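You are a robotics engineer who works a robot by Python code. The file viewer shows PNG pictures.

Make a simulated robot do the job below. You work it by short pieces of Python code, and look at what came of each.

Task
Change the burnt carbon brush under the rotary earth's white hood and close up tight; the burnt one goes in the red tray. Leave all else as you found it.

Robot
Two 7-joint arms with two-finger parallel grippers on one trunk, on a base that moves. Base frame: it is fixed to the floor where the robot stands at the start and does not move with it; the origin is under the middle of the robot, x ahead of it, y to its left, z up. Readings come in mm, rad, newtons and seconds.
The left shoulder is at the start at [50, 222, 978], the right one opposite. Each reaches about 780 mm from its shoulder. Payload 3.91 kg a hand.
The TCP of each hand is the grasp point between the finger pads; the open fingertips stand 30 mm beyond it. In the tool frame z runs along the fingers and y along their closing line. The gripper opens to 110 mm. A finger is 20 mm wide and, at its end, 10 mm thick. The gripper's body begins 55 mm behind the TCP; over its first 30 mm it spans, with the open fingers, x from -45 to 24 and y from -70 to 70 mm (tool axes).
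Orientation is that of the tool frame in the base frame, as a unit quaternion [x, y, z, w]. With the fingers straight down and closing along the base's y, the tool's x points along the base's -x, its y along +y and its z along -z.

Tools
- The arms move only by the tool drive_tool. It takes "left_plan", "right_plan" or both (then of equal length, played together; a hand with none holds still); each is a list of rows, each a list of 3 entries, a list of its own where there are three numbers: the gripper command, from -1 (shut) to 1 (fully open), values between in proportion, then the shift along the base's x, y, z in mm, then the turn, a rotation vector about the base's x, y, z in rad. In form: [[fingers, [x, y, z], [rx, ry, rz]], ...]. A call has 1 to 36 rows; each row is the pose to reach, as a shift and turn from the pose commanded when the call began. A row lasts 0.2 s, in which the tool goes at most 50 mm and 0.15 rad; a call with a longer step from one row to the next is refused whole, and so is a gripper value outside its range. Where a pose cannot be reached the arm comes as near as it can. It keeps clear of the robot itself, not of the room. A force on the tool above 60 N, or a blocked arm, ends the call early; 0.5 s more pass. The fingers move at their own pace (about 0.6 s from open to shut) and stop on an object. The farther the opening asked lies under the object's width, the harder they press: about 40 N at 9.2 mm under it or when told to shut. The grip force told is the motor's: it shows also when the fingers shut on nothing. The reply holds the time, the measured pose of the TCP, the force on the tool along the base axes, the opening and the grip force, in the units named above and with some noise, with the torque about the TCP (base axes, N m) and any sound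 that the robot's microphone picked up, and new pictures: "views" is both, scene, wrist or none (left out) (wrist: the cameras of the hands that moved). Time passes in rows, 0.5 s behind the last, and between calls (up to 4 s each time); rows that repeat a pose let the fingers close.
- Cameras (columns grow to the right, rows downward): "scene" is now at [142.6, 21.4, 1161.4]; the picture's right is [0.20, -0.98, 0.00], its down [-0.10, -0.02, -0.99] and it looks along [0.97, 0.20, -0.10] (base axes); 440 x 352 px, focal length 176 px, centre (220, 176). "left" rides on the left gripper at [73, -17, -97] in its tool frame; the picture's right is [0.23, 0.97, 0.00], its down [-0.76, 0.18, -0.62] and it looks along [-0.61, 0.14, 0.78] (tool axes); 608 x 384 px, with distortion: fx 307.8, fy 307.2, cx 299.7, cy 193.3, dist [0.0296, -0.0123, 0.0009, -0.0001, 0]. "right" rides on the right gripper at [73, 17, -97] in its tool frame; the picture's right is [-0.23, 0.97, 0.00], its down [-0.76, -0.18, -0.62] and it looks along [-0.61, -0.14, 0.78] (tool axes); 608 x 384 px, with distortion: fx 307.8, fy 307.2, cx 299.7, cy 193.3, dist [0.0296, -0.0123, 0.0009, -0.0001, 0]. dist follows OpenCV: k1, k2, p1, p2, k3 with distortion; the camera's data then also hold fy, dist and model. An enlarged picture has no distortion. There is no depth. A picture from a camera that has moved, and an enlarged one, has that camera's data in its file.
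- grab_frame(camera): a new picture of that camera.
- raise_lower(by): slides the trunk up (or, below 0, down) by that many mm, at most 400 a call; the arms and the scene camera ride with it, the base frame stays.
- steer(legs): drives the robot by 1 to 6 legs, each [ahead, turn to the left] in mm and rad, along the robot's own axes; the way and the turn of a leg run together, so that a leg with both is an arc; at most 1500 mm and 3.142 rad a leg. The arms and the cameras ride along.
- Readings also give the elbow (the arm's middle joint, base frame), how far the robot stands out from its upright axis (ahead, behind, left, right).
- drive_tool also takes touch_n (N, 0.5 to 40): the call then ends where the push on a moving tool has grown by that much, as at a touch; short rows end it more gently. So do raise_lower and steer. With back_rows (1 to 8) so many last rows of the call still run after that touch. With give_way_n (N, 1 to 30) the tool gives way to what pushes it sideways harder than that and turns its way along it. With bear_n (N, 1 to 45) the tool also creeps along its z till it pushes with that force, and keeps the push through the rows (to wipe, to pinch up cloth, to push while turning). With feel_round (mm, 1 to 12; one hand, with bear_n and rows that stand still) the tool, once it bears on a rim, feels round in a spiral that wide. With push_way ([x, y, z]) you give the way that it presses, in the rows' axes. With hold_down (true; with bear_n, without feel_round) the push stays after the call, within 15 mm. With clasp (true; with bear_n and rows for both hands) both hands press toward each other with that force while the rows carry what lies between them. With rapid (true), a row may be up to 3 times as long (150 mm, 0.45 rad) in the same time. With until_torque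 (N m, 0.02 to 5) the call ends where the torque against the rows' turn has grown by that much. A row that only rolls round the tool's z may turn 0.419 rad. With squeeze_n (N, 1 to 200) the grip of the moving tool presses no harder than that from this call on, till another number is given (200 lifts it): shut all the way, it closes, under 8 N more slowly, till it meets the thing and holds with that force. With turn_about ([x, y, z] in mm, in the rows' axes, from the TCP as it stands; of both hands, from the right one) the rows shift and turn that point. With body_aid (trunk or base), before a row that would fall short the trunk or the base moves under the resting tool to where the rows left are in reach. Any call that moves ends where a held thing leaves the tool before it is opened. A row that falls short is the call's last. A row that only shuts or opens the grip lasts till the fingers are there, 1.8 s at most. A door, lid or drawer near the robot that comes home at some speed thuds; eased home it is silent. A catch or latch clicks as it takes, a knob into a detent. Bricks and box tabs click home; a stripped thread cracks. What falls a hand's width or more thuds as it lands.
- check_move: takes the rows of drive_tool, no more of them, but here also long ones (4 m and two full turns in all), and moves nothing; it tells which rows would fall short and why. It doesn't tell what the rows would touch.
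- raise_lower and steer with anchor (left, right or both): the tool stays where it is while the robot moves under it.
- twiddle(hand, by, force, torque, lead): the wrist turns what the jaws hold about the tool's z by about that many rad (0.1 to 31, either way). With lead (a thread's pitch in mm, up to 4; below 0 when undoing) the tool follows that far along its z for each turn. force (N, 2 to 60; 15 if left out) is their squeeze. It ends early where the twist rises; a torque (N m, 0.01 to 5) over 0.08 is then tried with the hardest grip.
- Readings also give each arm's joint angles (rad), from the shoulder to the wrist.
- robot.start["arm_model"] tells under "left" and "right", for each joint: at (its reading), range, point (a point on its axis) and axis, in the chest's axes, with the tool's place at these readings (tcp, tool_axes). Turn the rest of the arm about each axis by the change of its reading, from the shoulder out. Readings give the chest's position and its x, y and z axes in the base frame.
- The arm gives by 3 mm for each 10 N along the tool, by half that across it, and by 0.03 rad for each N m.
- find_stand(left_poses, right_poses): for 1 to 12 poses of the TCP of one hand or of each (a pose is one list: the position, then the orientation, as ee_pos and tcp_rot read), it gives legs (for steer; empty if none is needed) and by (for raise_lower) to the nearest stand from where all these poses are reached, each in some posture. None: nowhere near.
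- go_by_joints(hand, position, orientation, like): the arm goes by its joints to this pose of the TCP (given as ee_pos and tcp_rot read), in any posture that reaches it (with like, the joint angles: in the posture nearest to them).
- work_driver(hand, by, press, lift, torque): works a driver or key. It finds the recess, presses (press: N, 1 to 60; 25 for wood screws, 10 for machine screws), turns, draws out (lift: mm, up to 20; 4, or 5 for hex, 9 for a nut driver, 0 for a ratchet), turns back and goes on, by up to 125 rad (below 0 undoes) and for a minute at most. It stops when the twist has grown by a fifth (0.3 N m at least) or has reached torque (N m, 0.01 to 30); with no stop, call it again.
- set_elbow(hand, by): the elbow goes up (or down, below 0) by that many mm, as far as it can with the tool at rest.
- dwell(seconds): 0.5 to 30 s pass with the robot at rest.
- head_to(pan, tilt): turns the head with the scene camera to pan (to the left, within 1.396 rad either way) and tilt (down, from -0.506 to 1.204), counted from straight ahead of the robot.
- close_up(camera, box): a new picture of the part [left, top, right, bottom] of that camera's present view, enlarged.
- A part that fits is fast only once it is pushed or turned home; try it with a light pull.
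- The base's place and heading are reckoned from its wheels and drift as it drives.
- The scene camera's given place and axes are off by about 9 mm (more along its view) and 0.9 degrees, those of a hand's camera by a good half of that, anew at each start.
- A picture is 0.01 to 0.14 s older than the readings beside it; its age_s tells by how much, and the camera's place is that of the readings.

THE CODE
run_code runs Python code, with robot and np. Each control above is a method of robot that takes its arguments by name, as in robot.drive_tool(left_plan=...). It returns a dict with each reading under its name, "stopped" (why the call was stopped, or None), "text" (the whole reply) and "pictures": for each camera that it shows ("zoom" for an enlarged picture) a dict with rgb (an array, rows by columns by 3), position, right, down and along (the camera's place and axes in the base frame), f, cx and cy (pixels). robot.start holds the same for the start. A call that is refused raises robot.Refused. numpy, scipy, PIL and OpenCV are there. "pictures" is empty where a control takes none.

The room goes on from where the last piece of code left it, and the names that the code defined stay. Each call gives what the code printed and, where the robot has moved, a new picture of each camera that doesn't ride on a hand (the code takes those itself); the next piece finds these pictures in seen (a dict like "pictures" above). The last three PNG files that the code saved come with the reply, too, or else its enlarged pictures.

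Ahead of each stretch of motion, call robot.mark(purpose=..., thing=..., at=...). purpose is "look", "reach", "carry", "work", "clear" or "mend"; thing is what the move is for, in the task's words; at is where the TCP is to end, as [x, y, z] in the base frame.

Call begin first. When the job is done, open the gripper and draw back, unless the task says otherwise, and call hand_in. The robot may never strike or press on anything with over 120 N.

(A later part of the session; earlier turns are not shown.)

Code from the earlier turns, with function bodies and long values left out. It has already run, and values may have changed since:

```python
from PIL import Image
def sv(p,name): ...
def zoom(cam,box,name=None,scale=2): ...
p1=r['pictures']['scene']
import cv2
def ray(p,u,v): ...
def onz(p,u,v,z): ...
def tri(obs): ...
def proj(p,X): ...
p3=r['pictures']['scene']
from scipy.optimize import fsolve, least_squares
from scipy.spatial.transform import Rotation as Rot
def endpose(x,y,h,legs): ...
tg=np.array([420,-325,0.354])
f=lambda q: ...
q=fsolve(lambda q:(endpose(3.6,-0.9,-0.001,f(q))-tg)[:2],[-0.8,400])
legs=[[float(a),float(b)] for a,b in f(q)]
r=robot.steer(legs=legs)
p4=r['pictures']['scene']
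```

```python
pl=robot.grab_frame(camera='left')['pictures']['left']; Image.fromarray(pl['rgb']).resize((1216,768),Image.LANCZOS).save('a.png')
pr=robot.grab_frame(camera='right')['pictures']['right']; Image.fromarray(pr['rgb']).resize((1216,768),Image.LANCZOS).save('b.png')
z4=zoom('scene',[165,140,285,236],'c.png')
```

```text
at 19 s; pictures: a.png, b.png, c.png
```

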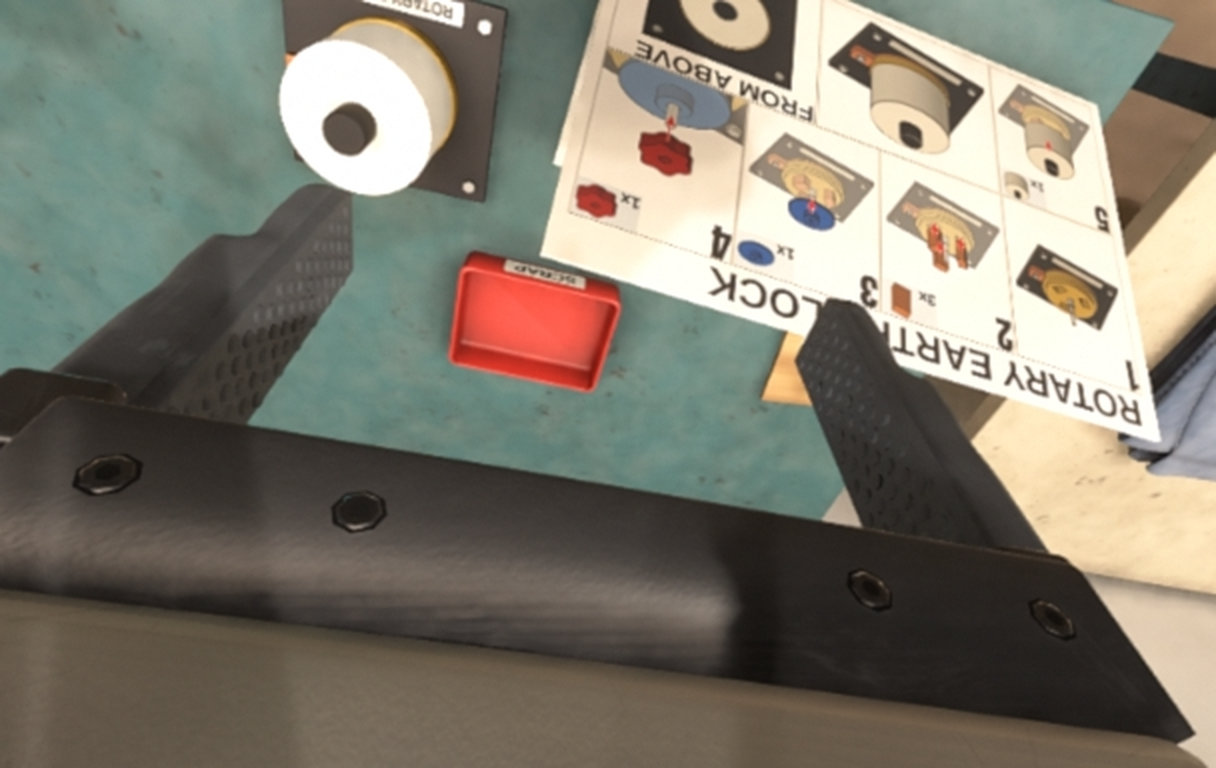

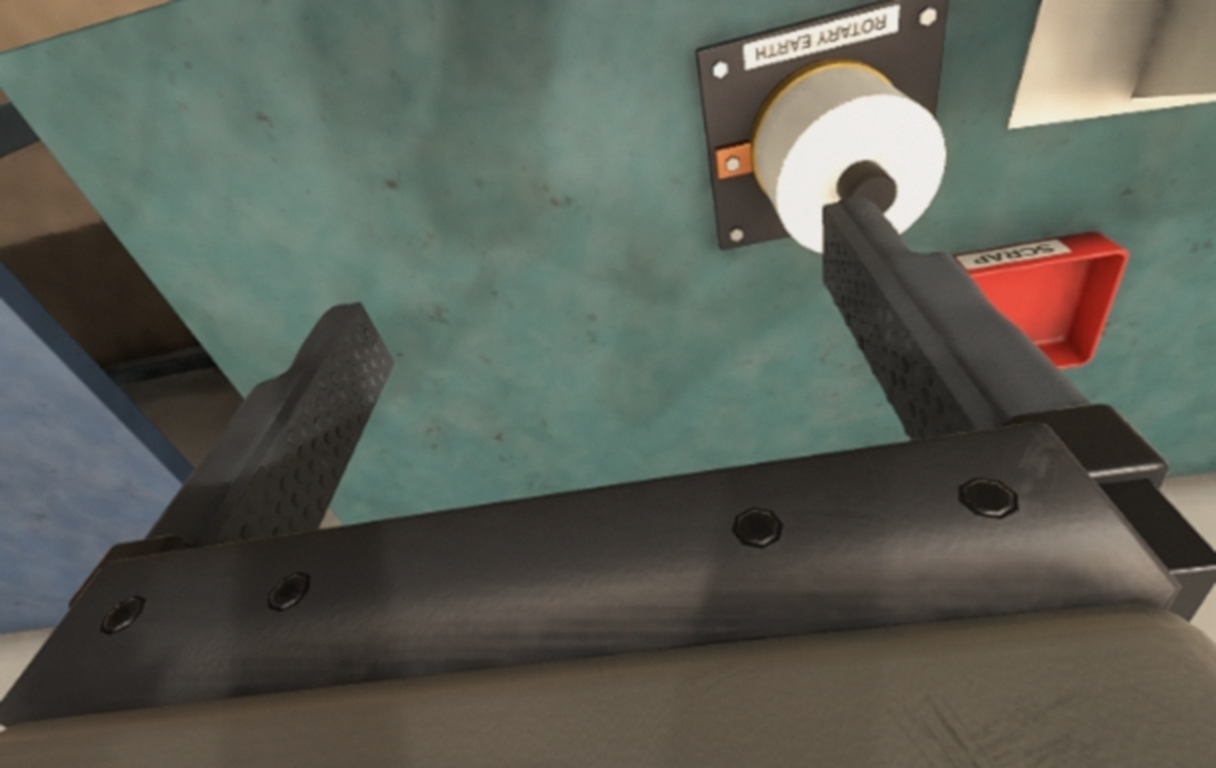

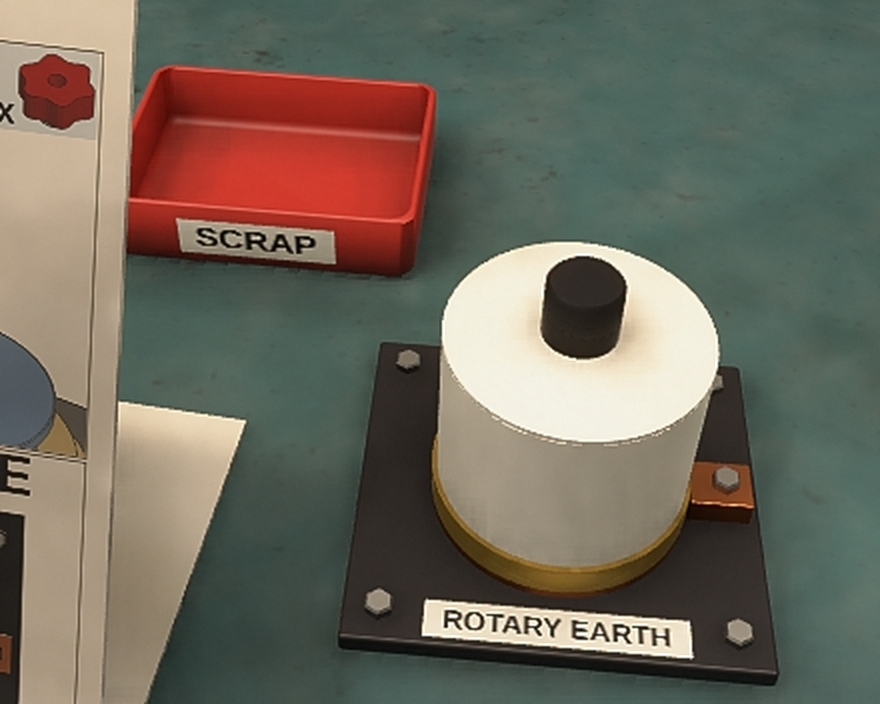

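```python
H=0.353
B0=np.array([417.0,-322.2,0])
RW=Rot.from_euler('z',H).as_matrix()
toW=lambda X:(np.asarray(X,float)-B0)@RW
toB=lambda X:np.asarray(X,float)@RW.T+B0
def T(n,*obs):
    X,e=tri([(p,u/2,v/2) for p,u,v in obs]); print(n,X,'W',toW(X),e); return X
T('boltFL',(z4,378,600),(pl,485,27),(pr,928,17))
T('boltBL',(z4,408,358),(pl,468,188))
T('boltFR',(z4,740,631),(pr,720,69))
T('boltBR',(z4,712,380),(pr,737,235))
T('lug',(z4,727,477),(pr,733,163))
T('knobtop',(z4,586,286),(pl,346,130),(pr,871,191))
T('cardTR',(p4,551/1.5,400/1.5),(pl,541,256))
T('cardTL',(p4,64/1.5,350/1.5),(pl,1160,442))
T('cardfootBR',(z4,246,421),(pl,554,164),(pr,1009,128))
T('tableFL',(p4,34/1.5,747/1.5),(pl,1174,20))
T('trayBR',(z4,435,87),(pl,449,361))
T('trayBL',(z4,162,66),(pl,595,391),(pr,1088,366))
for u,v in [(762,400),(787,334),(810,406)]: print(toW(onz(pl,u/2,v/2,845)))
zl=zoom('left',[360,140,480,230],'a.png',1)
zr=zoom('right',[440,0,608,106],'b.png',1)
```

```text
boltFL [ 783.012 -138.871  853.773] W [406.823  45.489 853.773] [0.8, 1.1, 0.8]
boltBL [904.393 -94.51  854.03 ] W [536.056  45.152 854.03 ] [0.0, 0.0]
boltFR [ 830.408 -270.739  855.614] W [405.708 -94.633 855.614] [0.0, 0.0]
boltBR [ 952.305 -225.447  854.142] W [535.747 -94.276 854.142] [0.1, 0.1]
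lug [ 890.11  -247.371  867.446] W [469.808 -93.346 867.446] [0.3, 0.3]
knobtop [ 865.246 -184.135  969.532] W [468.338 -25.413 969.532] [1.9, 2.0, 1.5]
cardTR [ 807.618  -52.46  1103.682] W [ 459.785  118.066 1103.682] [0.4, 0.4]
cardTL [ 700.54  358.75 1103.29] W [ 501.471  540.938 1103.29 ] [0.6, 0.6]
cardfootBR [847.244 -39.251 842.31 ] W [501.534 116.761 842.31 ] [1.0, 0.5, 0.9]
tableFL [484.316 312.662 839.438] W [282.647 572.444 839.438] [0.4, 0.4]
trayBR [1071.608  -30.941  880.917] W [714.937  46.993 880.917] [0.3, 0.3]
trayBL [1029.64   122.278  875.079] W [728.527 205.273 875.079] [0.9, 3.2, 3.0]
[717.181 406.347 845.   ]
[623.563 396.581 845.   ]
[712.99  465.195 845.   ]
at 19 s; pictures: a.png, b.png
```

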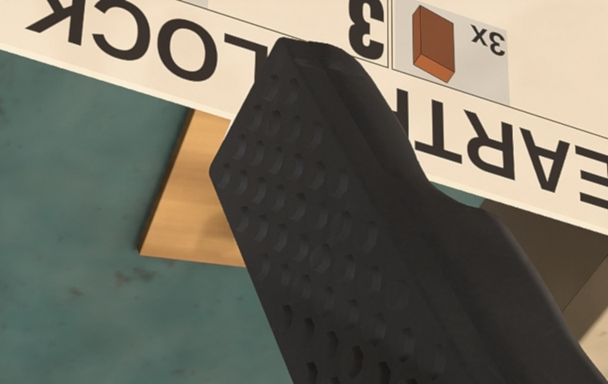

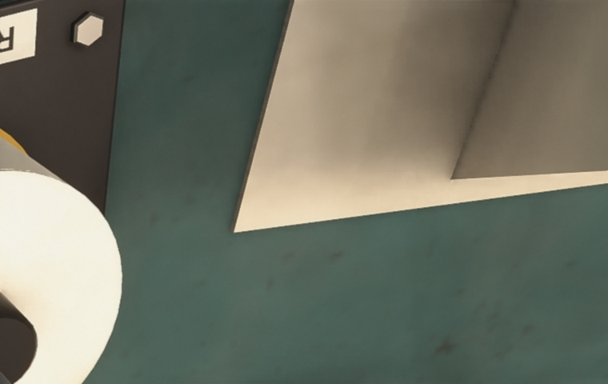

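```python
AM=robot.start['arm_model']
def fk(hand,q):
    m=AM[hand]; R=np.eye(3);t=np.zeros(3);pts=[]
    for i in range(7):
        p=np.array(m['point'][i]);a=np.array(m['axis'][i]);a=a/np.linalg.norm(a)
        pts.append(R@p+t)
        Ri=Rot.from_rotvec(a*(q[i]-m['at'][i])).as_matrix()
        t=R@(p-Ri@p)+t;R=R@Ri
    return np.array(pts),R@np.array(m['tcp'])+t,R@np.array(m['tool_axes']).T
for h in ('left','right'):
    P,t,R=fk(h,AM[h]['at']);print(np.linalg.norm(P[3]-P[1]),np.linalg.norm(P[5]-P[3]),np.linalg.norm(t-P[5]))
    q=list(AM[h]['at'])
    for e in (0.035,0.3,0.5,0.8):
        q[3]=e;P,t,R=fk(h,q);print(e,np.linalg.norm(P[5]-P[1]))
DOWN=Rot.from_quat([0,1,0,0])
def quatW(yaw=0,tilt=None):
    R=Rot.from_euler('z',yaw)*DOWN
    if tilt is not None: R=Rot.from_rotvec(tilt)*R
    return (Rot.from_euler('z',H)*R)
def poseW(X,yaw=0,tilt=None): return [float(v) for v in toB(X)]+[float(v) for v in quatW(yaw,tilt).as_quat()]
r=robot.find_stand(left_poses=[poseW([650,460,875]),poseW([650,460,1160]),poseW([471,-25,900])],right_poses=[poseW([471,-25,900]),poseW([471,-25,1080]),poseW([470,-230,940])])
print(r['text'])
print(toW(onz(p4,536/3,760/3,841)),toW(onz(p4,113/3,680/3,841)),toW(onz(p4,188,346,200)),toW(p4['position']))
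```

```text
298.2659719109775 288.7280034911751 190.00002631578766
0.035 586.2433827620422
0.3 585.0260911958549
0.5 577.3103367432852
0.8 554.9641295017381
298.2920213482084 288.6464099898005 190.00005263157166
0.035 586.1812772915373
0.3 584.9814458838467
0.5 577.2794456171982
0.8 554.9544744472505
legs: [[0.0, 0.785], [212.1, 0.0], [0.0, -0.785]]
by: 0.0
[313.314 132.31  841.   ] [348.932 558.057 841.   ] [172.075 155.84  200.   ] [ 129.58     7.782 1294.8  ]
at 19 s; pictures: scene
```

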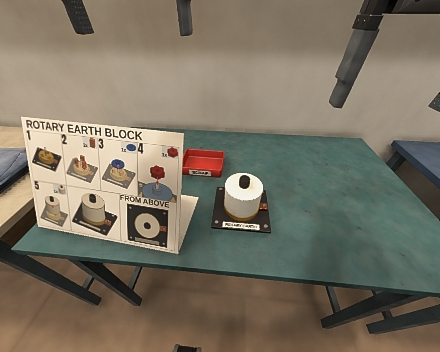

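```python
CARD=np.array([[313,132,841],[349,558,841],[501,541,1104],[460,118,1104.]])
uu,vv=np.meshgrid(np.linspace(0,1,44),np.linspace(0,1,30))
CP=((1-uu)*(1-vv))[...,None]*CARD[0]+(uu*(1-vv))[...,None]*CARD[1]+(uu*vv)[...,None]*CARD[2]+((1-uu)*vv)[...,None]*CARD[3]
from scipy.spatial import cKDTree
CT=cKDTree(CP.reshape(-1,3))
def armW(hand,q,st):
    P,t,R=fk(hand,q);Rz=Rot.from_euler('z',st[2]).as_matrix();c=np.array([st[0],st[1],st[3]])
    return P@Rz.T+c,Rz@t+c,Rz@R
def clear(P):
    s=np.linspace(0,1,15)[:,None]
    return min(CT.query(P[1]*(1-s)+P[3]*s)[0].min(),CT.query(P[3]*(1-s)+P[5]*s)[0].min())
def iks(hand,X,Rt,st,n=12,seed=0):
    rg=np.array(AM[hand]['range']);out=[];rs=np.random.RandomState(seed)
    for k in range(n):
        q0=np.clip(np.array(AM[hand]['at'])+rs.randn(7)*0.6*(k>0),rg[:,0]+.02,rg[:,1]-.02)
        def f(q):
            P,t,R=armW(hand,q,st);return np.r_[t-X,200*Rot.from_matrix(R@Rt.T).as_rotvec()]
        s=least_squares(f,q0,bounds=(rg[:,0],rg[:,1]),max_nfev=40)
        if s.cost<0.5:
            P,t,R=armW(hand,s.x,st);out.append((clear(P),P[3],s.x))
    return sorted(out,key=lambda o:-o[0])
D=DOWN.as_matrix()
for st in [(90,100,0,1240),(90,160,0,1240),(80,120,-0.3,1240),(60,200,-0.4,1240),(80,60,-0.45,1240)]:
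    print(st)
    for hand,X in [('left',[650,460,880]),('left',[660,130,910]),('left',[471,-25,900]),('right',[471,-25,900]),('right',[471,-25,1090]),('right',[640,90,910])]:
        o=iks(hand,np.array(X),D,st,n=6)
        print('  ',hand,X,[(round(a),b.round().tolist()) for a,b,c in (o[:1]+o[-1:])])
```

```text
(90, 100, 0, 1240)
   left [650, 460, 880] [(17, [376.0, 485.0, 1158.0]), (8, [371.0, 483.0, 1141.0])]
   left [660, 130, 910] []
   left [471, -25, 900] [(24, [416.0, 252.0, 1152.0]), (24, [416.0, 252.0, 1152.0])]
   right [471, -25, 900] [(145, [377.0, -287.0, 1165.0]), (144, [366.0, -289.0, 1139.0])]
   right [471, -25, 1090] [(227, [381.0, -298.0, 1246.0]), (227, [382.0, -297.0, 1240.0])]
   right [640, 90, 910] []
(90, 160, 0, 1240)
   left [650, 460, 880] [(30, [393.0, 529.0, 1181.0]), (28, [392.0, 530.0, 1178.0])]
   left [660, 130, 910] []
   left [471, -25, 900] [(33, [382.0, 248.0, 1130.0]), (33, [382.0, 248.0, 1130.0])]
   right [471, -25, 900] [(144, [344.0, -270.0, 1174.0]), (144, [311.0, -264.0, 1103.0])]
   right [471, -25, 1090] [(227, [337.0, -281.0, 1286.0]), (227, [343.0, -281.0, 1237.0])]
   right [640, 90, 910] []
(80, 120, -0.3, 1240)
   left [650, 460, 880] []
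   left [660, 130, 910] [(98, [490.0, 335.0, 1212.0]), (98, [490.0, 335.0, 1212.0])]
   left [471, -25, 900] [(41, [479.0, 245.0, 1192.0]), (41, [479.0, 245.0, 1192.0])]
   right [471, -25, 900] [(144, [301.0, -254.0, 1138.0]), (144, [301.0, -254.0, 1138.0])]
   right [471, -25, 1090] [(227, [313.0, -267.0, 1264.0]), (227, [313.0, -267.0, 1263.0])]
   right [640, 90, 910] []
(60, 200, -0.4, 1240)
   left [650, 460, 880] []
   left [660, 130, 910] []
   left [471, -25, 900] [(48, [449.0, 236.0, 1212.0]), (48, [449.0, 236.0, 1212.0])]
   right [471, -25, 900] [(144, [271.0, -183.0, 1226.0]), (144, [271.0, -183.0, 1226.0])]
   right [471, -25, 1090] [(227, [257.0, -201.0, 1203.0]), (227, [257.0, -201.0, 1203.0])]
   right [640, 90, 910] []
(80, 60, -0.45, 1240)
   left [650, 460, 880] [(49, [400.0, 476.0, 1213.0]), (42, [394.0, 478.0, 1202.0])]
   left [660, 130, 910] [(88, [496.0, 346.0, 1196.0]), (88, [496.0, 346.0, 1196.0])]
   left [471, -25, 900] []
   right [471, -25, 900] []
   right [471, -25, 1090] []
   right [640, 90, 910] []
at 19 s; pictures: none, as the robot has not moved
```

```python
def rodr(a,t):
    K=np.array([[0,-a[2],a[1]],[a[2],0,-a[0]],[-a[1],a[0],0]]);return np.eye(3)+np.sin(t)*K+(1-np.cos(t))*K@K
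AMn={h:dict(p=np.array(AM[h]['point']),a=np.array(AM[h]['axis'])/np.linalg.norm(AM[h]['axis'],axis=1)[:,None],at=np.array(AM[h]['at']),rg=np.array(AM[h]['range']),tcp=np.array(AM[h]['tcp']),ax=np.array(AM[h]['tool_axes']).T) for h in AM if h in('left','right')}
def fkj(hand,q,st):
    m=AMn[hand];R=rodr([0,0,1],st[2]);t=np.array([st[0],st[1],st[3]],float);P=[];A=[]
    for i in range(7):
        P.append(R@m['p'][i]+t);A.append(R@m['a'][i]);Ri=rodr(m['a'][i],q[i]-m['at'][i])
        t=R@(m['p'][i]-Ri@m['p'][i])+t;R=R@Ri
    P=np.array(P);A=np.array(A);x=R@m['tcp']+t
    return P,x,R@m['ax'],np.r_[np.cross(A,x-P).T,200*A.T]
def ik1(hand,q,X,Rt,st,it=40):
    q=q.copy()
    for k in range(it):
        P,x,R,J=fkj(hand,q,st);e=np.r_[X-x,200*Rot.from_matrix(Rt@R.T).as_rotvec()]
        if np.linalg.norm(e)<0.2: return q,P,J
        dq=J.T@np.linalg.solve(J@J.T+np.eye(6)*20,e);q+=dq*min(1,0.4/np.abs(dq).max()); q[3]=max(q[3],0.2)
    return None
def sweep(hand,X,Rt,st):
    X=np.array(X,float);s=ik1(hand,AMn[hand]['at'],X,Rt,st);out=[];rg=AMn[hand]['rg']
    if s is None: return out
    for sg in (1,-1):
        q,P,J=s;n0=sg*np.linalg.svd(J)[2][-1]
        for k in range(35):
            if (q>rg[:,0]).all() and (q<rg[:,1]).all(): out.append((clear(P),P[3],q))
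            n=np.linalg.svd(J)[2][-1];n*=np.sign(n@n0);n0=n
            s2=ik1(hand,q+0.1*n,X,Rt,st,10)
            if s2 is None:break
            q,P,J=s2
    return sorted(out,key=lambda o:-o[0])
for st in [(90,160,0,1240),(130,160,0,1240),(110,120,-0.15,1240),(110,200,-0.2,1240)]:
    print(st)
    for hand,X in [('left',[650,460,880]),('left',[650,130,920]),('left',[471,-25,900]),('right',[471,-25,900]),('right',[471,-25,1090]),('right',[640,90,920])]:
        o=sweep(hand,X,D,st)
        print('  ',hand,X,[(round(a),b.round().tolist()) for a,b,c in (o[:1]+o[-1:])],o[0][2] if o else '')
```

```text
(90, 160, 0, 1240)
   left [650, 460, 880] [(63, [417.0, 493.0, 1237.0]), (3, [372.0, 522.0, 1115.0])] [ 1.619  0.419 -2.542  0.913 -0.829  0.906 -2.938]
   left [650, 130, 920] [(69, [412.0, 268.0, 1199.0]), (31, [398.0, 267.0, 1145.0])] [ 1.48  -0.357 -2.563  0.349 -0.658  1.204 -2.571]
   left [471, -25, 900] [] 
   right [471, -25, 900] [(144, [348.0, -269.0, 1184.0]), (144, [249.0, -178.0, 987.0])] [ 1.331  0.829 -1.799  1.935 -1.879  1.258 -1.969]
   right [471, -25, 1090] [(227, [340.0, -282.0, 1265.0]), (227, [322.0, -250.0, 1383.0])] [ 1.693  0.895 -1.573  2.062 -1.459  1.617 -1.973]
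   right [640, 90, 920] [(147, [438.0, -77.0, 1231.0]), (101, [380.0, -28.0, 1066.0])] [ 1.576  0.106 -2.147  0.954 -1.207  1.114 -2.38 ]
(130, 160, 0, 1240)
   left [650, 460, 880] [(77, [441.0, 526.0, 1257.0]), (2, [388.0, 565.0, 1128.0])] [ 1.699  0.544 -2.521  1.2   -1.028  0.828 -2.757]
   left [650, 130, 920] [(116, [465.0, 296.0, 1257.0]), (2, [412.0, 291.0, 1077.0])] [ 1.687 -0.255 -2.524  0.859 -0.723  0.985 -2.357]
   left [471, -25, 900] [(26, [438.0, 251.0, 1167.0]), (12, [418.0, 258.0, 1110.0])] [ 1.315 -0.39  -1.844  1.083 -1.703  1.309 -1.619]
   right [471, -25, 900] [(144, [427.0, -219.0, 1299.0]), (144, [264.0, -198.0, 988.0])] [ 1.87   0.593 -2.528  2.086 -1.751  0.77  -1.696]
   right [471, -25, 1090] [(227, [378.0, -270.0, 1159.0]), (227, [344.0, -258.0, 1394.0])] [ 1.126  0.825 -0.905  2.221 -1.621  2.007 -1.857]
   right [640, 90, 920] [(163, [475.0, -103.0, 1248.0]), (115, [395.0, -42.0, 1034.0])] [ 1.635  0.193 -2.165  1.228 -1.286  1.052 -2.202]
(110, 120, -0.15, 1240)
   left [650, 460, 880] [(75, [434.0, 507.0, 1256.0]), (2, [375.0, 534.0, 1116.0])] [ 1.722  0.814 -2.543  1.21  -1.059  0.837 -2.85 ]
   left [650, 130, 920] [(135, [485.0, 293.0, 1282.0]), (3, [419.0, 292.0, 1050.0])] [ 1.766  0.057 -2.525  1.125 -0.84   0.886 -2.296]
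   left [471, -25, 900] [(95, [435.0, 170.0, 1300.0]), (2, [435.0, 261.0, 1081.0])] [ 1.852 -0.389 -2.477  1.38  -0.895  0.711 -1.673]
   right [471, -25, 900] [(144, [363.0, -278.0, 1178.0]), (144, [259.0, -191.0, 986.0])] [ 1.355  0.529 -1.825  1.848 -1.861  1.281 -1.905]
   right [471, -25, 1090] [(227, [363.0, -289.0, 1237.0]), (227, [305.0, -162.0, 1472.0])] [ 1.547  0.572 -1.407  1.972 -1.53   1.718 -1.89 ]
   right [640, 90, 920] [(138, [420.0, -72.0, 1204.0]), (104, [380.0, -35.0, 1101.0])] [ 1.476 -0.208 -2.043  0.679 -1.266  1.218 -2.437]
(110, 200, -0.2, 1240)
   left [650, 460, 880] [(85, [460.0, 557.0, 1264.0]), (2, [384.0, 572.0, 1068.0])] [ 1.754  0.763 -2.54   1.357 -1.163  0.803 -2.582]
   left [650, 130, 920] [(126, [484.0, 309.0, 1263.0]), (2, [429.0, 311.0, 1071.0])] [ 1.705 -0.099 -2.532  0.924 -0.748  0.96  -2.263]
   left [471, -25, 900] [(56, [441.0, 229.0, 1225.0]), (8, [424.0, 259.0, 1105.0])] [ 1.557 -0.391 -2.176  1.02  -1.239  1.061 -1.614]
   right [471, -25, 900] [(144, [308.0, -246.0, 1179.0]), (144, [230.0, -151.0, 994.0])] [ 1.332  0.696 -1.782  1.841 -1.855  1.276 -2.135]
   right [471, -25, 1090] [(227, [302.0, -259.0, 1264.0]), (227, [289.0, -226.0, 1379.0])] [ 1.676  0.754 -1.559  1.965 -1.468  1.618 -2.128]
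   right [640, 90, 920] [(131, [412.0, -43.0, 1227.0]), (86, [368.0, -3.0, 1084.0])] [ 1.567 -0.093 -2.209  0.813 -1.101  1.121 -2.544]
at 19 s; pictures: none, as the robot has not moved
```

```python
def circ(c,r,z,n=72):
    t=np.linspace(0,2*np.pi,n);return np.c_[c[0]+r*np.cos(t),c[1]+r*np.sin(t),np.full(n,z)]
def overlay(p,curves,name,scale=2,col=(0,255,0)):
    im=np.array(Image.fromarray(p['rgb']).resize((p['rgb'].shape[1]*scale,p['rgb'].shape[0]*scale),Image.LANCZOS))
    for c in curves:
        for u,v in proj(p,toB(c))*scale:
            if abs(u)<5000 and abs(v)<5000: cv2.circle(im,(int(round(u)),int(round(v))),1,col,-1)
    Image.fromarray(im).save(name)
zz=zoom('scene',[205,168,285,232])
c=(470.5,-24.8)
overlay(zz,[circ(c,15,968),circ(c,15,943),circ(c,52.5,943),circ(c,52.5,868),circ(c,54,850)],'a.png')
overlay(p1,[circ((471,-17),15,968,12),circ((471,-17),52.5,943,24),circ((471,-17),52.5,868,24)],'b.png',3)
```

```text
at 19 s; pictures: a.png, b.png
```

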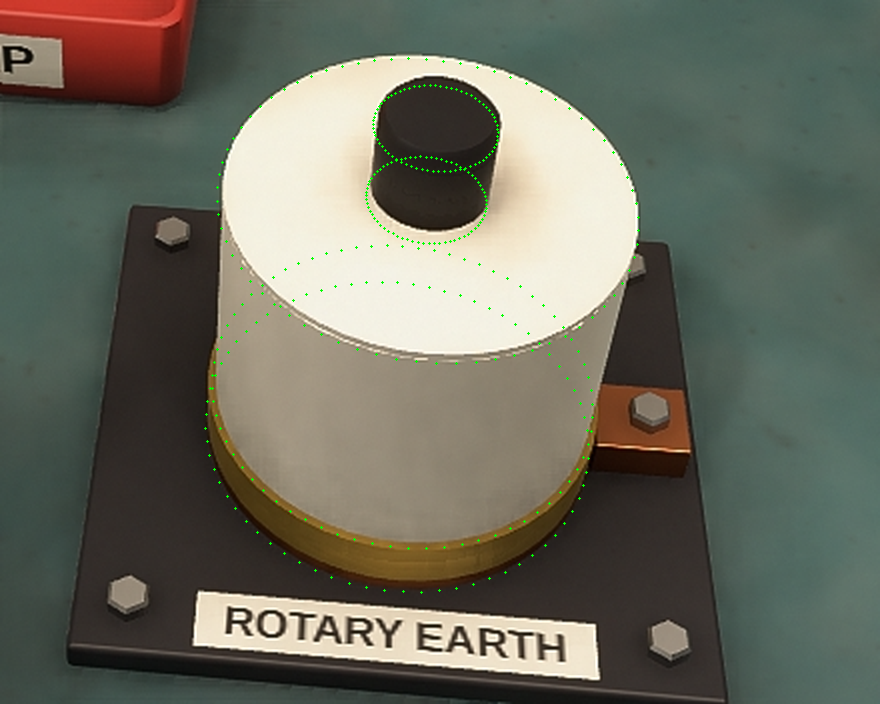

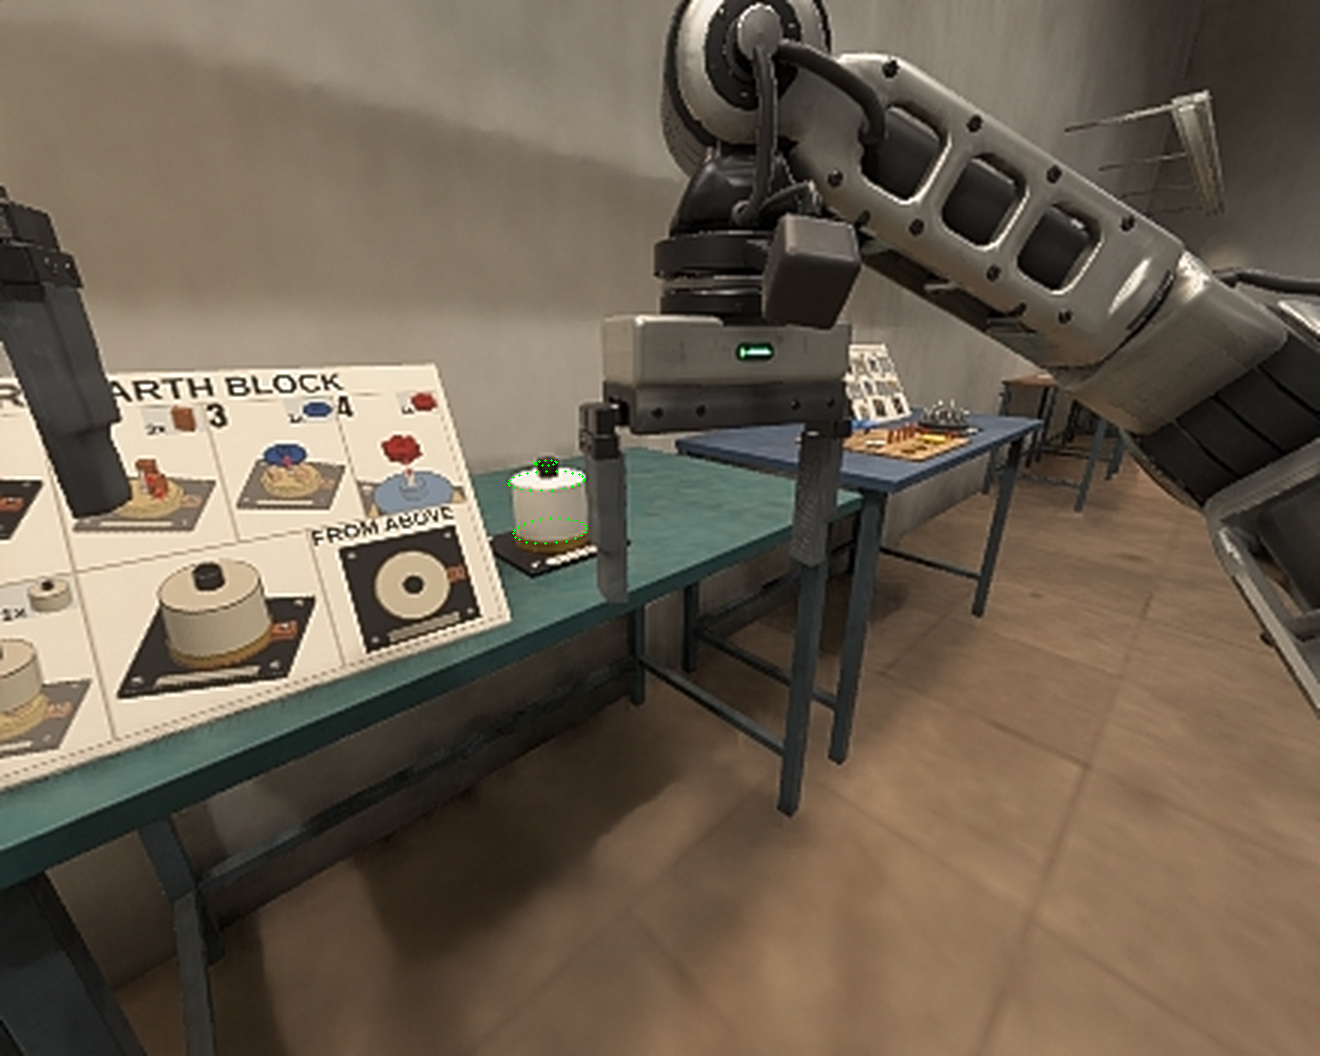

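```python
from scipy.spatial.transform import Slerp
from scipy.interpolate import PchipInterpolator
last=robot.grab_frame(camera='right')
print(last.keys())
cur={'pos':np.array([815.7,-359.8,1241.2]),'rot':Rot.from_quat([-0.173,0.985,-0.001,0.0]),'g':1.0}
G=lambda mm: float(np.clip(mm/55-1,-1,1))
LOG=[]
def upd(r,show=True):
    global last
    last=r;LOG.append(r)
    cur['pos']=np.array(r['right_ee_pos'],float);cur['rot']=Rot.from_quat(r['right_tcp_rot'])
    e=(Rot.from_euler('z',-H)*cur['rot']*DOWN.inv())
    yaw=e.as_euler('zyx')
    if show:
        print('t',r['time'],'stop',r['stopped'],'W',toW(cur['pos']).round(1),'yaw,ry,rx',yaw,'F',(np.array(r['right_force'])@RW).round(1),'M',(np.array(r['right_moment'])@RW).round(2),'open',r['right_opening'],'grip',r['right_grip_force'],'elbow',toW(r['right_elbow']).round(),'chest z',r['chest position'][2],'q',r['right_joint angles'])
        known=('time','left_','right_ee','right_tcp','right_force:','right_moment','right_opening','right_grip','right_joint','right_elbow','trunk','robot x','stands','chest','head pan')
        for l in r['text'].split('\n'):
            if not l.startswith(known): print('   >',l)
    return r
def rows_to(pts,rot=None,g=None,v=200,blend=25,w=0.6,gspan=(0,1),rspan=(0,1),nmin=2):
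    P=np.array([cur['pos']]+[toB(p) for p in pts])
    path=[P[0]]
    for i in range(1,len(P)-1):
        a=P[i-1]-P[i];b=P[i+1]-P[i];d=min(blend,np.linalg.norm(a)/2,np.linalg.norm(b)/2)
        A=P[i]+a/np.linalg.norm(a)*d;Bq=P[i]+b/np.linalg.norm(b)*d
        for t in np.linspace(0,1,10): path.append((1-t)**2*A+2*t*(1-t)*P[i]+t*t*Bq)
    path.append(P[-1]);path=np.array(path)
    s=np.r_[0,np.cumsum(np.linalg.norm(np.diff(path,axis=0),axis=1)+1e-9)];L=s[-1]
    rv=np.zeros(3) if rot is None else (rot*cur['rot'].inv()).as_rotvec()
    n=int(max(nmin,np.ceil(1.34*L/(v*0.2)),np.ceil(1.34*np.linalg.norm(rv)/(rspan[1]-rspan[0])/(w*0.2))))
    t=np.linspace(0,1,401);vel=np.minimum(1,np.minimum(t,1-t)/0.25);c=np.cumsum(vel);c/=c[-1]
    g0=cur['g'];g=g0 if g is None else g;rows=[]
    for k in range(1,n+1):
        u=np.interp(k/n,t,c);X=np.array([np.interp(u*L,s,path[:,j]) for j in range(3)])
        ug=np.clip((u-gspan[0])/(gspan[1]-gspan[0]),0,1);ur=np.clip((u-rspan[0])/(rspan[1]-rspan[0]),0,1)
        rows.append([float(g0+(g-g0)*ug),[float(x) for x in X-P[0]],[float(x) for x in rv*ur]])
    return rows
def go(pts,rot=None,g=None,v=200,blend=25,w=0.6,gspan=(0,1),rspan=(0,1),nmin=2,extra=(),**kw):
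    rows=rows_to(pts,rot,g,v,blend,w,gspan,rspan,nmin)
    for e in extra: rows.append([float(e),rows[-1][1],rows[-1][2]])
    r=robot.drive_tool(right_plan=rows,**kw)
    if r['stopped'] is None: cur['g']=rows[-1][0]
    return upd(r)
def grip(g,**kw):
    r=robot.drive_tool(right_plan=[[float(g),[0,0,0],[0,0,0]]],**kw);cur['g']=g;return upd(r)
def mark(p,t,X): robot.mark(purpose=p,thing=t,at=[float(x) for x in toB(X)])
def wrist(name=None,box=None,scale=2):
    if box is None:
        p=robot.grab_frame(camera='right')['pictures']['right']
        if name: Image.fromarray(p['rgb']).resize((608*scale,384*scale),Image.LANCZOS).save(name)
    else: p=zoom('right',box,name,scale)
    p['tcp']=cur['pos'].copy();p['rot']=cur['rot'];return p
pr['tcp']=cur['pos'].copy();pr['rot']=cur['rot']
rows=rows_to([[455,-45,1110],[470.5,-25,1040]],quatW(0),G(60),blend=60)
print(robot.check_move(right_plan=rows)['text'])
mark('reach','white hood',[470.5,-25,981])
go([[455,-45,1110],[470.5,-25,1040]],quatW(0),G(60),blend=60)
w1=wrist('a.png'); zoom('scene',[195,120,305,230],'b.png')
```

```text
dict_keys(['stopped', 'text', 'taken', 'pictures'])
every row is in reach
t 21.0 stop None W [ 470.8  -25.9 1039.8] yaw,ry,rx [0.001 0.002 0.002] F [-0.1  0.  -0.8] M [ 0.01  0.01 -0.04] open 61.0 grip 0.0 elbow [ 336. -279. 1244.] chest z 1179.1 q [1.805, 0.251, -1.731, 1.417, -1.33, 1.504, -2.007]
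   > right joints allow a turn about the tool's z of: [5.411, -0.873]
at 21 s; pictures: scene, a.png, b.png
```

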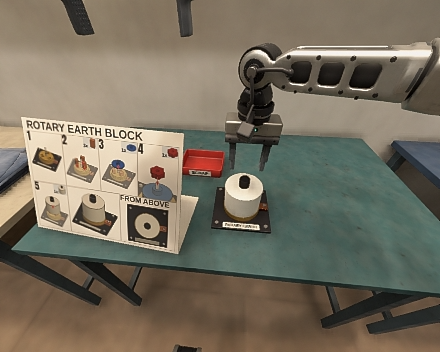

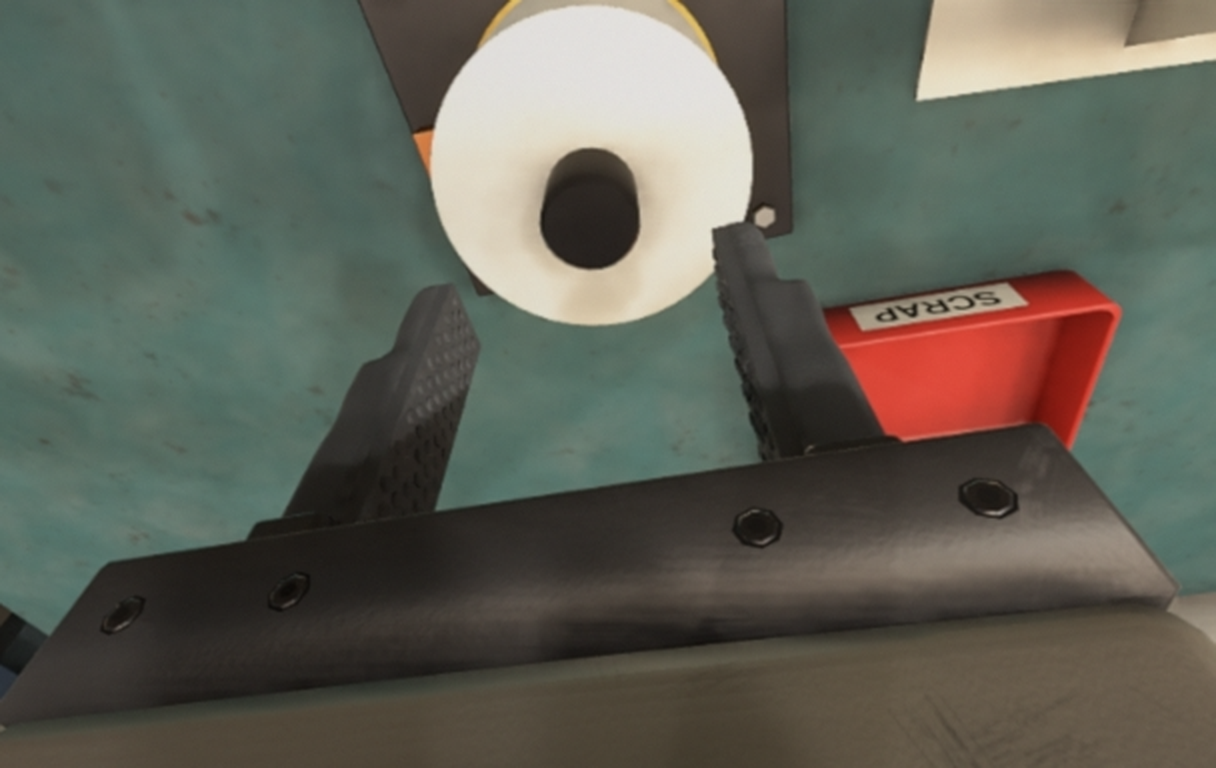

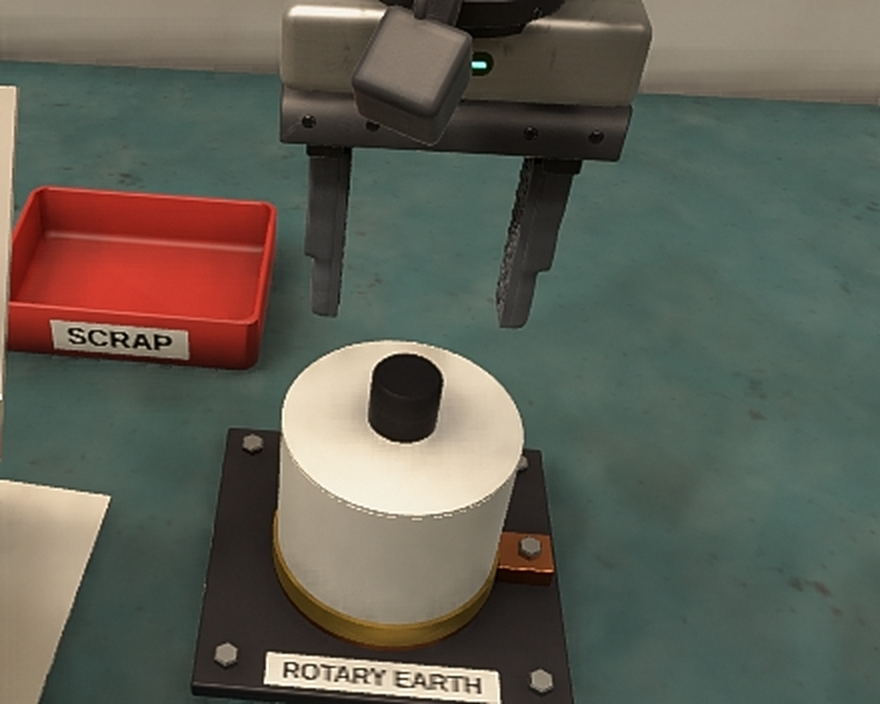

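```python
def seg(a,b,n=15):
    s=np.linspace(0,1,n)[:,None];return np.array(a)*(1-s)+np.array(b)*s
def fingers(op,pos=None,rot=None):
    pos=cur['pos'] if pos is None else pos;rot=cur['rot'] if rot is None else rot
    out=[]
    for s in (1,-1):
        y=s*op/2
        out+= [seg([10,y,30],[-10,y,30]),seg([10,y,30],[10,y,0]),seg([-10,y,30],[-10,y,0]),seg([10,y,30],[10,y+s*10,30],6)]
    return [toW(rot.apply(c)+pos) for c in out]
hood=[circ(c,15,971),circ(c,15,947),circ(c,52.5,943)]
wz=wrist(None,[150,0,454,192])
overlay(wz,fingers(61)+hood,'a.png')
zz=zoom('scene',[210,140,290,204]);overlay(zz,fingers(61)+hood,'b.png')
```

```text
at 21 s; pictures: a.png, b.png
```

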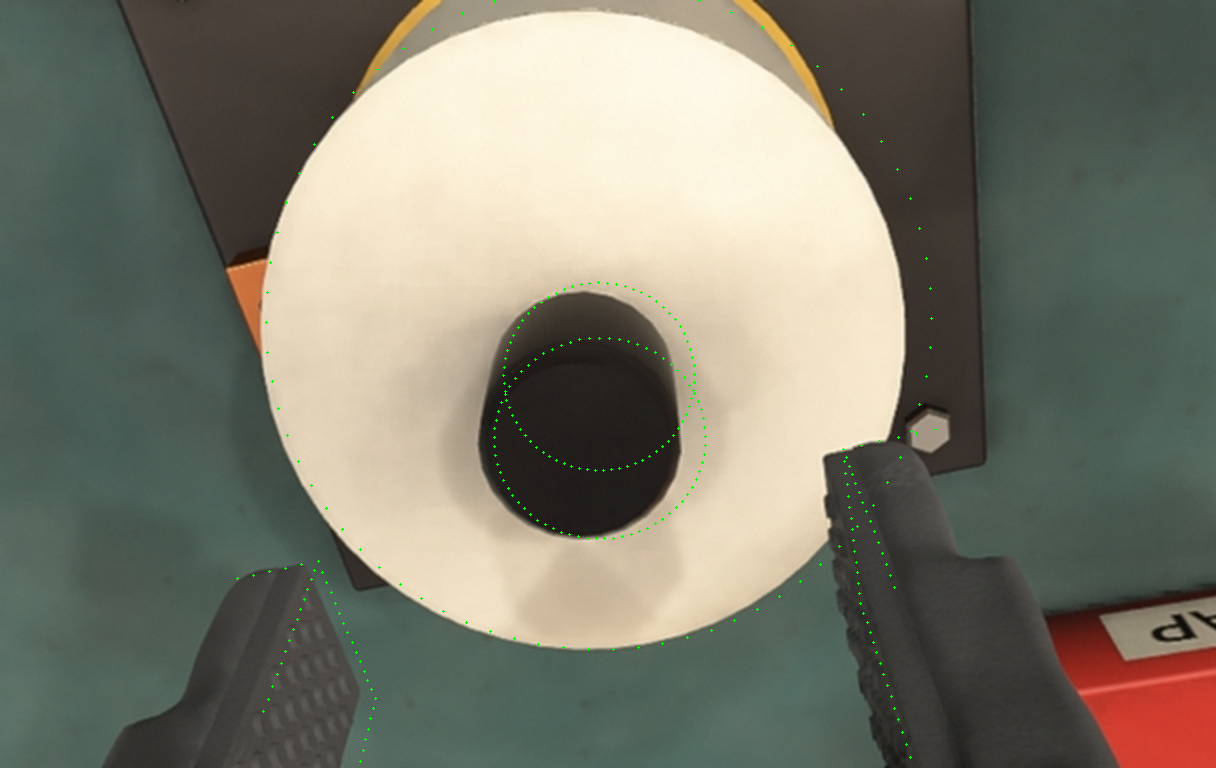

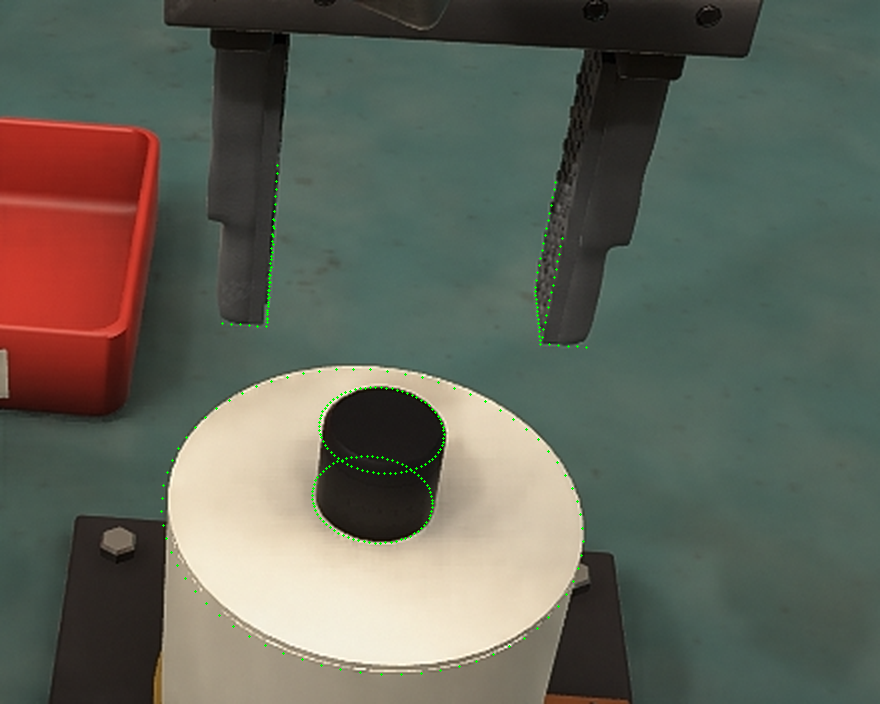

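```python
from scipy.ndimage import map_coordinates, gaussian_filter
CAL={'scene':np.zeros(6),'right':np.zeros(6),'left':np.zeros(6)}
def cal(p,cam=None,d=None):
    cam=cam or p.get('cam') or ('right' if 'tcp' in p else 'scene')
    d=CAL[cam] if d is None else d
    M=np.array([p['right'],p['down'],p['along']]).T
    M2=M@Rot.from_rotvec(d[3:]).as_matrix()
    q=dict(p);q['position']=np.array(p['position'])+M@d[:3];q['right'],q['down'],q['along']=M2.T
    return q
def edges(p,curve,rng=12,sign=0,shift=(0,0),thr=6):
    uv=proj(p,toB(curve))+np.array(shift);t=np.gradient(uv,axis=0);t/=np.linalg.norm(t,axis=1)[:,None];n=np.c_[t[:,1],-t[:,0]]
    if ((uv-uv.mean(0))*n).sum()<0:n=-n
    im=gaussian_filter(p['rgb'].astype(float),(0.7,0.7,0));s=np.arange(-rng,rng+.01,0.25);out=[]
    for a,b in zip(uv,n):
        X=a+s[:,None]*b
        if X.min()<1 or X[:,0].max()>im.shape[1]-1 or X[:,1].max()>im.shape[0]-1: continue
        v=np.stack([map_coordinates(im[...,k],[X[:,1]-.5,X[:,0]-.5],order=1) for k in range(3)],1)
        d=gaussian_filter(np.gradient(v,axis=0),(2,0))*4
        gm=np.linalg.norm(d,axis=1) if sign==0 else sign*d.sum(1)/1.7
        i=gm.argmax()
        if gm[i]>thr and 0<i<len(s)-1: out.append(X[i])
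    return np.array(out)
pl['cam']='left'
PO=[];FO=[];CO=[];X0={};C0={}
def addp(n,*obs,s=2,sig=0.6):
    for p,u,v in obs: PO.append((n,p,u/s,v/s,sig))
    ob=[(cal(o[1]),o[2],o[3]) for o in PO if o[0]==n]
    if len(ob)>1: X0[n]=toW(tri(ob)[0])
addp('boltFL',(z4,378,600),(pl,485,27),(pr,928,17))
addp('boltBL',(z4,408,358),(pl,468,188),(wz,930,432),(zz,118,541))
addp('boltFR',(z4,740,631),(pr,720,69))
addp('lug',(z4,727,477),(pr,733,163))
addp('cardfootBR',(z4,246,421),(pl,554,164),(pr,1009,128),(w1,917,100))
for p,pt,u,v in [(wz,[10,30.5,30],825,457),(wz,[10,-30.5,30],305,563),(wz,[-10,-30.5,30],360,692),(zz,[10,30.5,30],265,324),(zz,[10,-30.5,30],543,342)]:
    FO.append((p,cur['rot'].apply(pt)+cur['pos'],u/2,v/2,2.0 if p is wz else 1.0))
C0['hood']=np.array([470.5,-24.8,943,52.5])
CO.append(('hood',wz,edges(wz,circ(c,51,943),10,-1,(-8,6)),1.5))
CO.append(('hood',zz,edges(zz,np.r_[circ(c,52.5,943)[54:71],circ(c,52.5,943)[:18]],5,-1),1.5))
def bundle(verbose=True):
    cams=list(CAL);pn=list(X0);cn=list(C0)
    x0=np.concatenate([CAL[k] for k in cams]+[X0[k] for k in pn]+[C0[k] for k in cn])
    def un(x):
        return {k:x[6*i:6*i+6] for i,k in enumerate(cams)},{k:x[18+3*i:21+3*i] for i,k in enumerate(pn)},{k:x[18+3*len(pn)+4*i:22+3*len(pn)+4*i] for i,k in enumerate(cn)}
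    def f(x,parts=False):
        cl,X,C=un(x);r=[];cache={}
        def cp(p):
            if id(p) not in cache: cache[id(p)]=cal(p,d=cl[p.get('cam') or ('right' if 'tcp' in p else 'scene')])
            return cache[id(p)]
        for k in cams: r.append(cl[k]/(np.array([5,5,7,.009,.009,.009])*(1 if k=='scene' else .6)))
        for n,p,u,v,s in PO:
            if n in X: r.append((proj(cp(p),toB(X[n]))[0]-[u,v])/s)
        for p,P,u,v,s in FO: r.append((proj(cp(p),P)[0]-[u,v])/s)
        for n,p,E,s in CO:
            q=cp(p);d=q['along']+((E[:,:1]-q['cx'])*q['right']+(E[:,1:]-q['cy'])*q['down'])/q['f']
            t=(C[n][2]-q['position'][2])/d[:,2];Y=toW(q['position']+d*t[:,None])
            r.append((np.linalg.norm(Y[:,:2]-C[n][:2],axis=1)-C[n][3])*q['f']/t/s)
        return r if parts else np.concatenate(r)
    s=least_squares(f,x0,loss='soft_l1',x_scale='jac');cl,X,C=un(s.x)
    sd=un(np.sqrt(np.diag(np.linalg.pinv(s.jac.T@s.jac))))
    CAL.update(cl);X0.update(X);C0.update(C)
    if verbose:
        for a,b in zip((cl,X,C),sd):
            for k in a: print(k,a[k],'+-',b[k])
        print([round(float(np.sqrt(np.mean(v**2))),1) for v in f(s.x,True)])
print({k:v for k,v in wz.items() if k!='rgb'})
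bundle()
```

```text
{'position': array([ 795.3, -192.7, 1138.2]), 'right': array([-0.126,  0.992,  0.004]), 'down': array([0.778, 0.097, 0.62 ]), 'along': array([ 0.615,  0.081, -0.784]), 'f': 619.2, 'cx': 299.3, 'cy': 386.5, 'age_s': 0.086, 'tcp': array([ 867.7, -183.8, 1039.8]), 'rot': Rotation.from_matrix(array([[-0.938, -0.347, -0.002],
                            [-0.347,  0.938,  0.002],
                            [ 0.002,  0.002, -1.   ]]))}
scene [-1.29   0.177  2.948 -0.     0.004  0.002] +- [2.065 2.682 2.664 0.006 0.004 0.005]
right [ 2.831 -0.467 -2.322 -0.004 -0.004 -0.007] +- [0.674 0.719 1.282 0.004 0.004 0.004]
left [-1.364 -0.739  1.699  0.001 -0.001 -0.002] +- [2.45  2.444 3.782 0.004 0.004 0.005]
boltFL [405.804  44.079 856.517] +- [1.599 0.857 3.524]
boltBL [534.721  43.773 854.886] +- [1.82  0.677 3.521]
boltFR [405.888 -94.583 855.458] +- [1.77  1.251 3.117]
lug [469.908 -93.311 867.337] +- [2.087 1.139 3.004]
cardfootBR [499.894 114.316 844.242] +- [1.639 1.162 3.597]
hood [470.925 -25.809 944.407  51.202] +- [0.869 0.494 1.777 0.528]
[0.3, 0.8, 0.3, 0.1, 0.3, 0.3, 0.6, 0.5, 0.0, 0.4, 0.1, 0.3, 0.1, 0.2, 0.3, 0.3, 1.5, 0.3, 0.9, 0.3, 0.9, 0.1, 0.8, 0.6, 0.2]
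at 21 s; pictures: none, as the robot has not moved
```

```python
c=np.array([470.8,-25.7])
mark('reach','white hood',[*c,981.5])
go([[*c,981.5]],quatW(0),G(48),v=100)
w2=wrist(None,[150,40,454,232])
grip(-1,squeeze_n=35)
HOOD_G=(cur['pos'].copy(),cur['rot'])
w3=wrist('a.png',[150,40,454,232])
mark('carry','white hood',[450,-250,953])
P=toW(cur['pos'])
go([P+[0,0,14]],v=30,touch_n=25)
zoom('scene',[195,150,305,238],'b.png');
```

```text
t 22.4 stop None W [472.8 -23.9 982. ] yaw,ry,rx [0.003 0.002 0.   ] F [-1.2  0.9 -0.2] M [0.01 0.02 0.02] open 46.8 grip 0.1 elbow [ 339. -279. 1221.] chest z 1179.1 q [1.723, 0.237, -1.808, 1.421, -1.389, 1.395, -1.997]
   > right joints allow a turn about the tool's z of: [5.236, -0.873]
t 23.5 stop None W [473.1 -26.4 981.7] yaw,ry,rx [0.001 0.002 0.   ] F [-0.6 -4.2  0.1] M [0.12 0.01 0.04] open 29.0 grip 32.2 elbow [ 339. -275. 1218.] chest z 1179.1 q [1.724, 0.239, -1.81, 1.421, -1.389, 1.398, -1.997]
   > right_mean force: [0.57, -2.09, 0.57]
   > right joints allow a turn about the tool's z of: [5.236, -0.873]
t 24.6 stop None W [471.7 -23.7 994.4] yaw,ry,rx [0.001 0.002 0.   ] F [-1.   0.7 -1.1] M [-0.02  0.04  0.02] open 29.0 grip 31.7 elbow [ 337. -275. 1226.] chest z 1179.1 q [1.745, 0.237, -1.792, 1.419, -1.372, 1.422, -1.998]
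   > right joints allow a turn about the tool's z of: [5.236, -0.873]
   > heard: pop
at 25 s; pictures: scene, a.png, b.png
```

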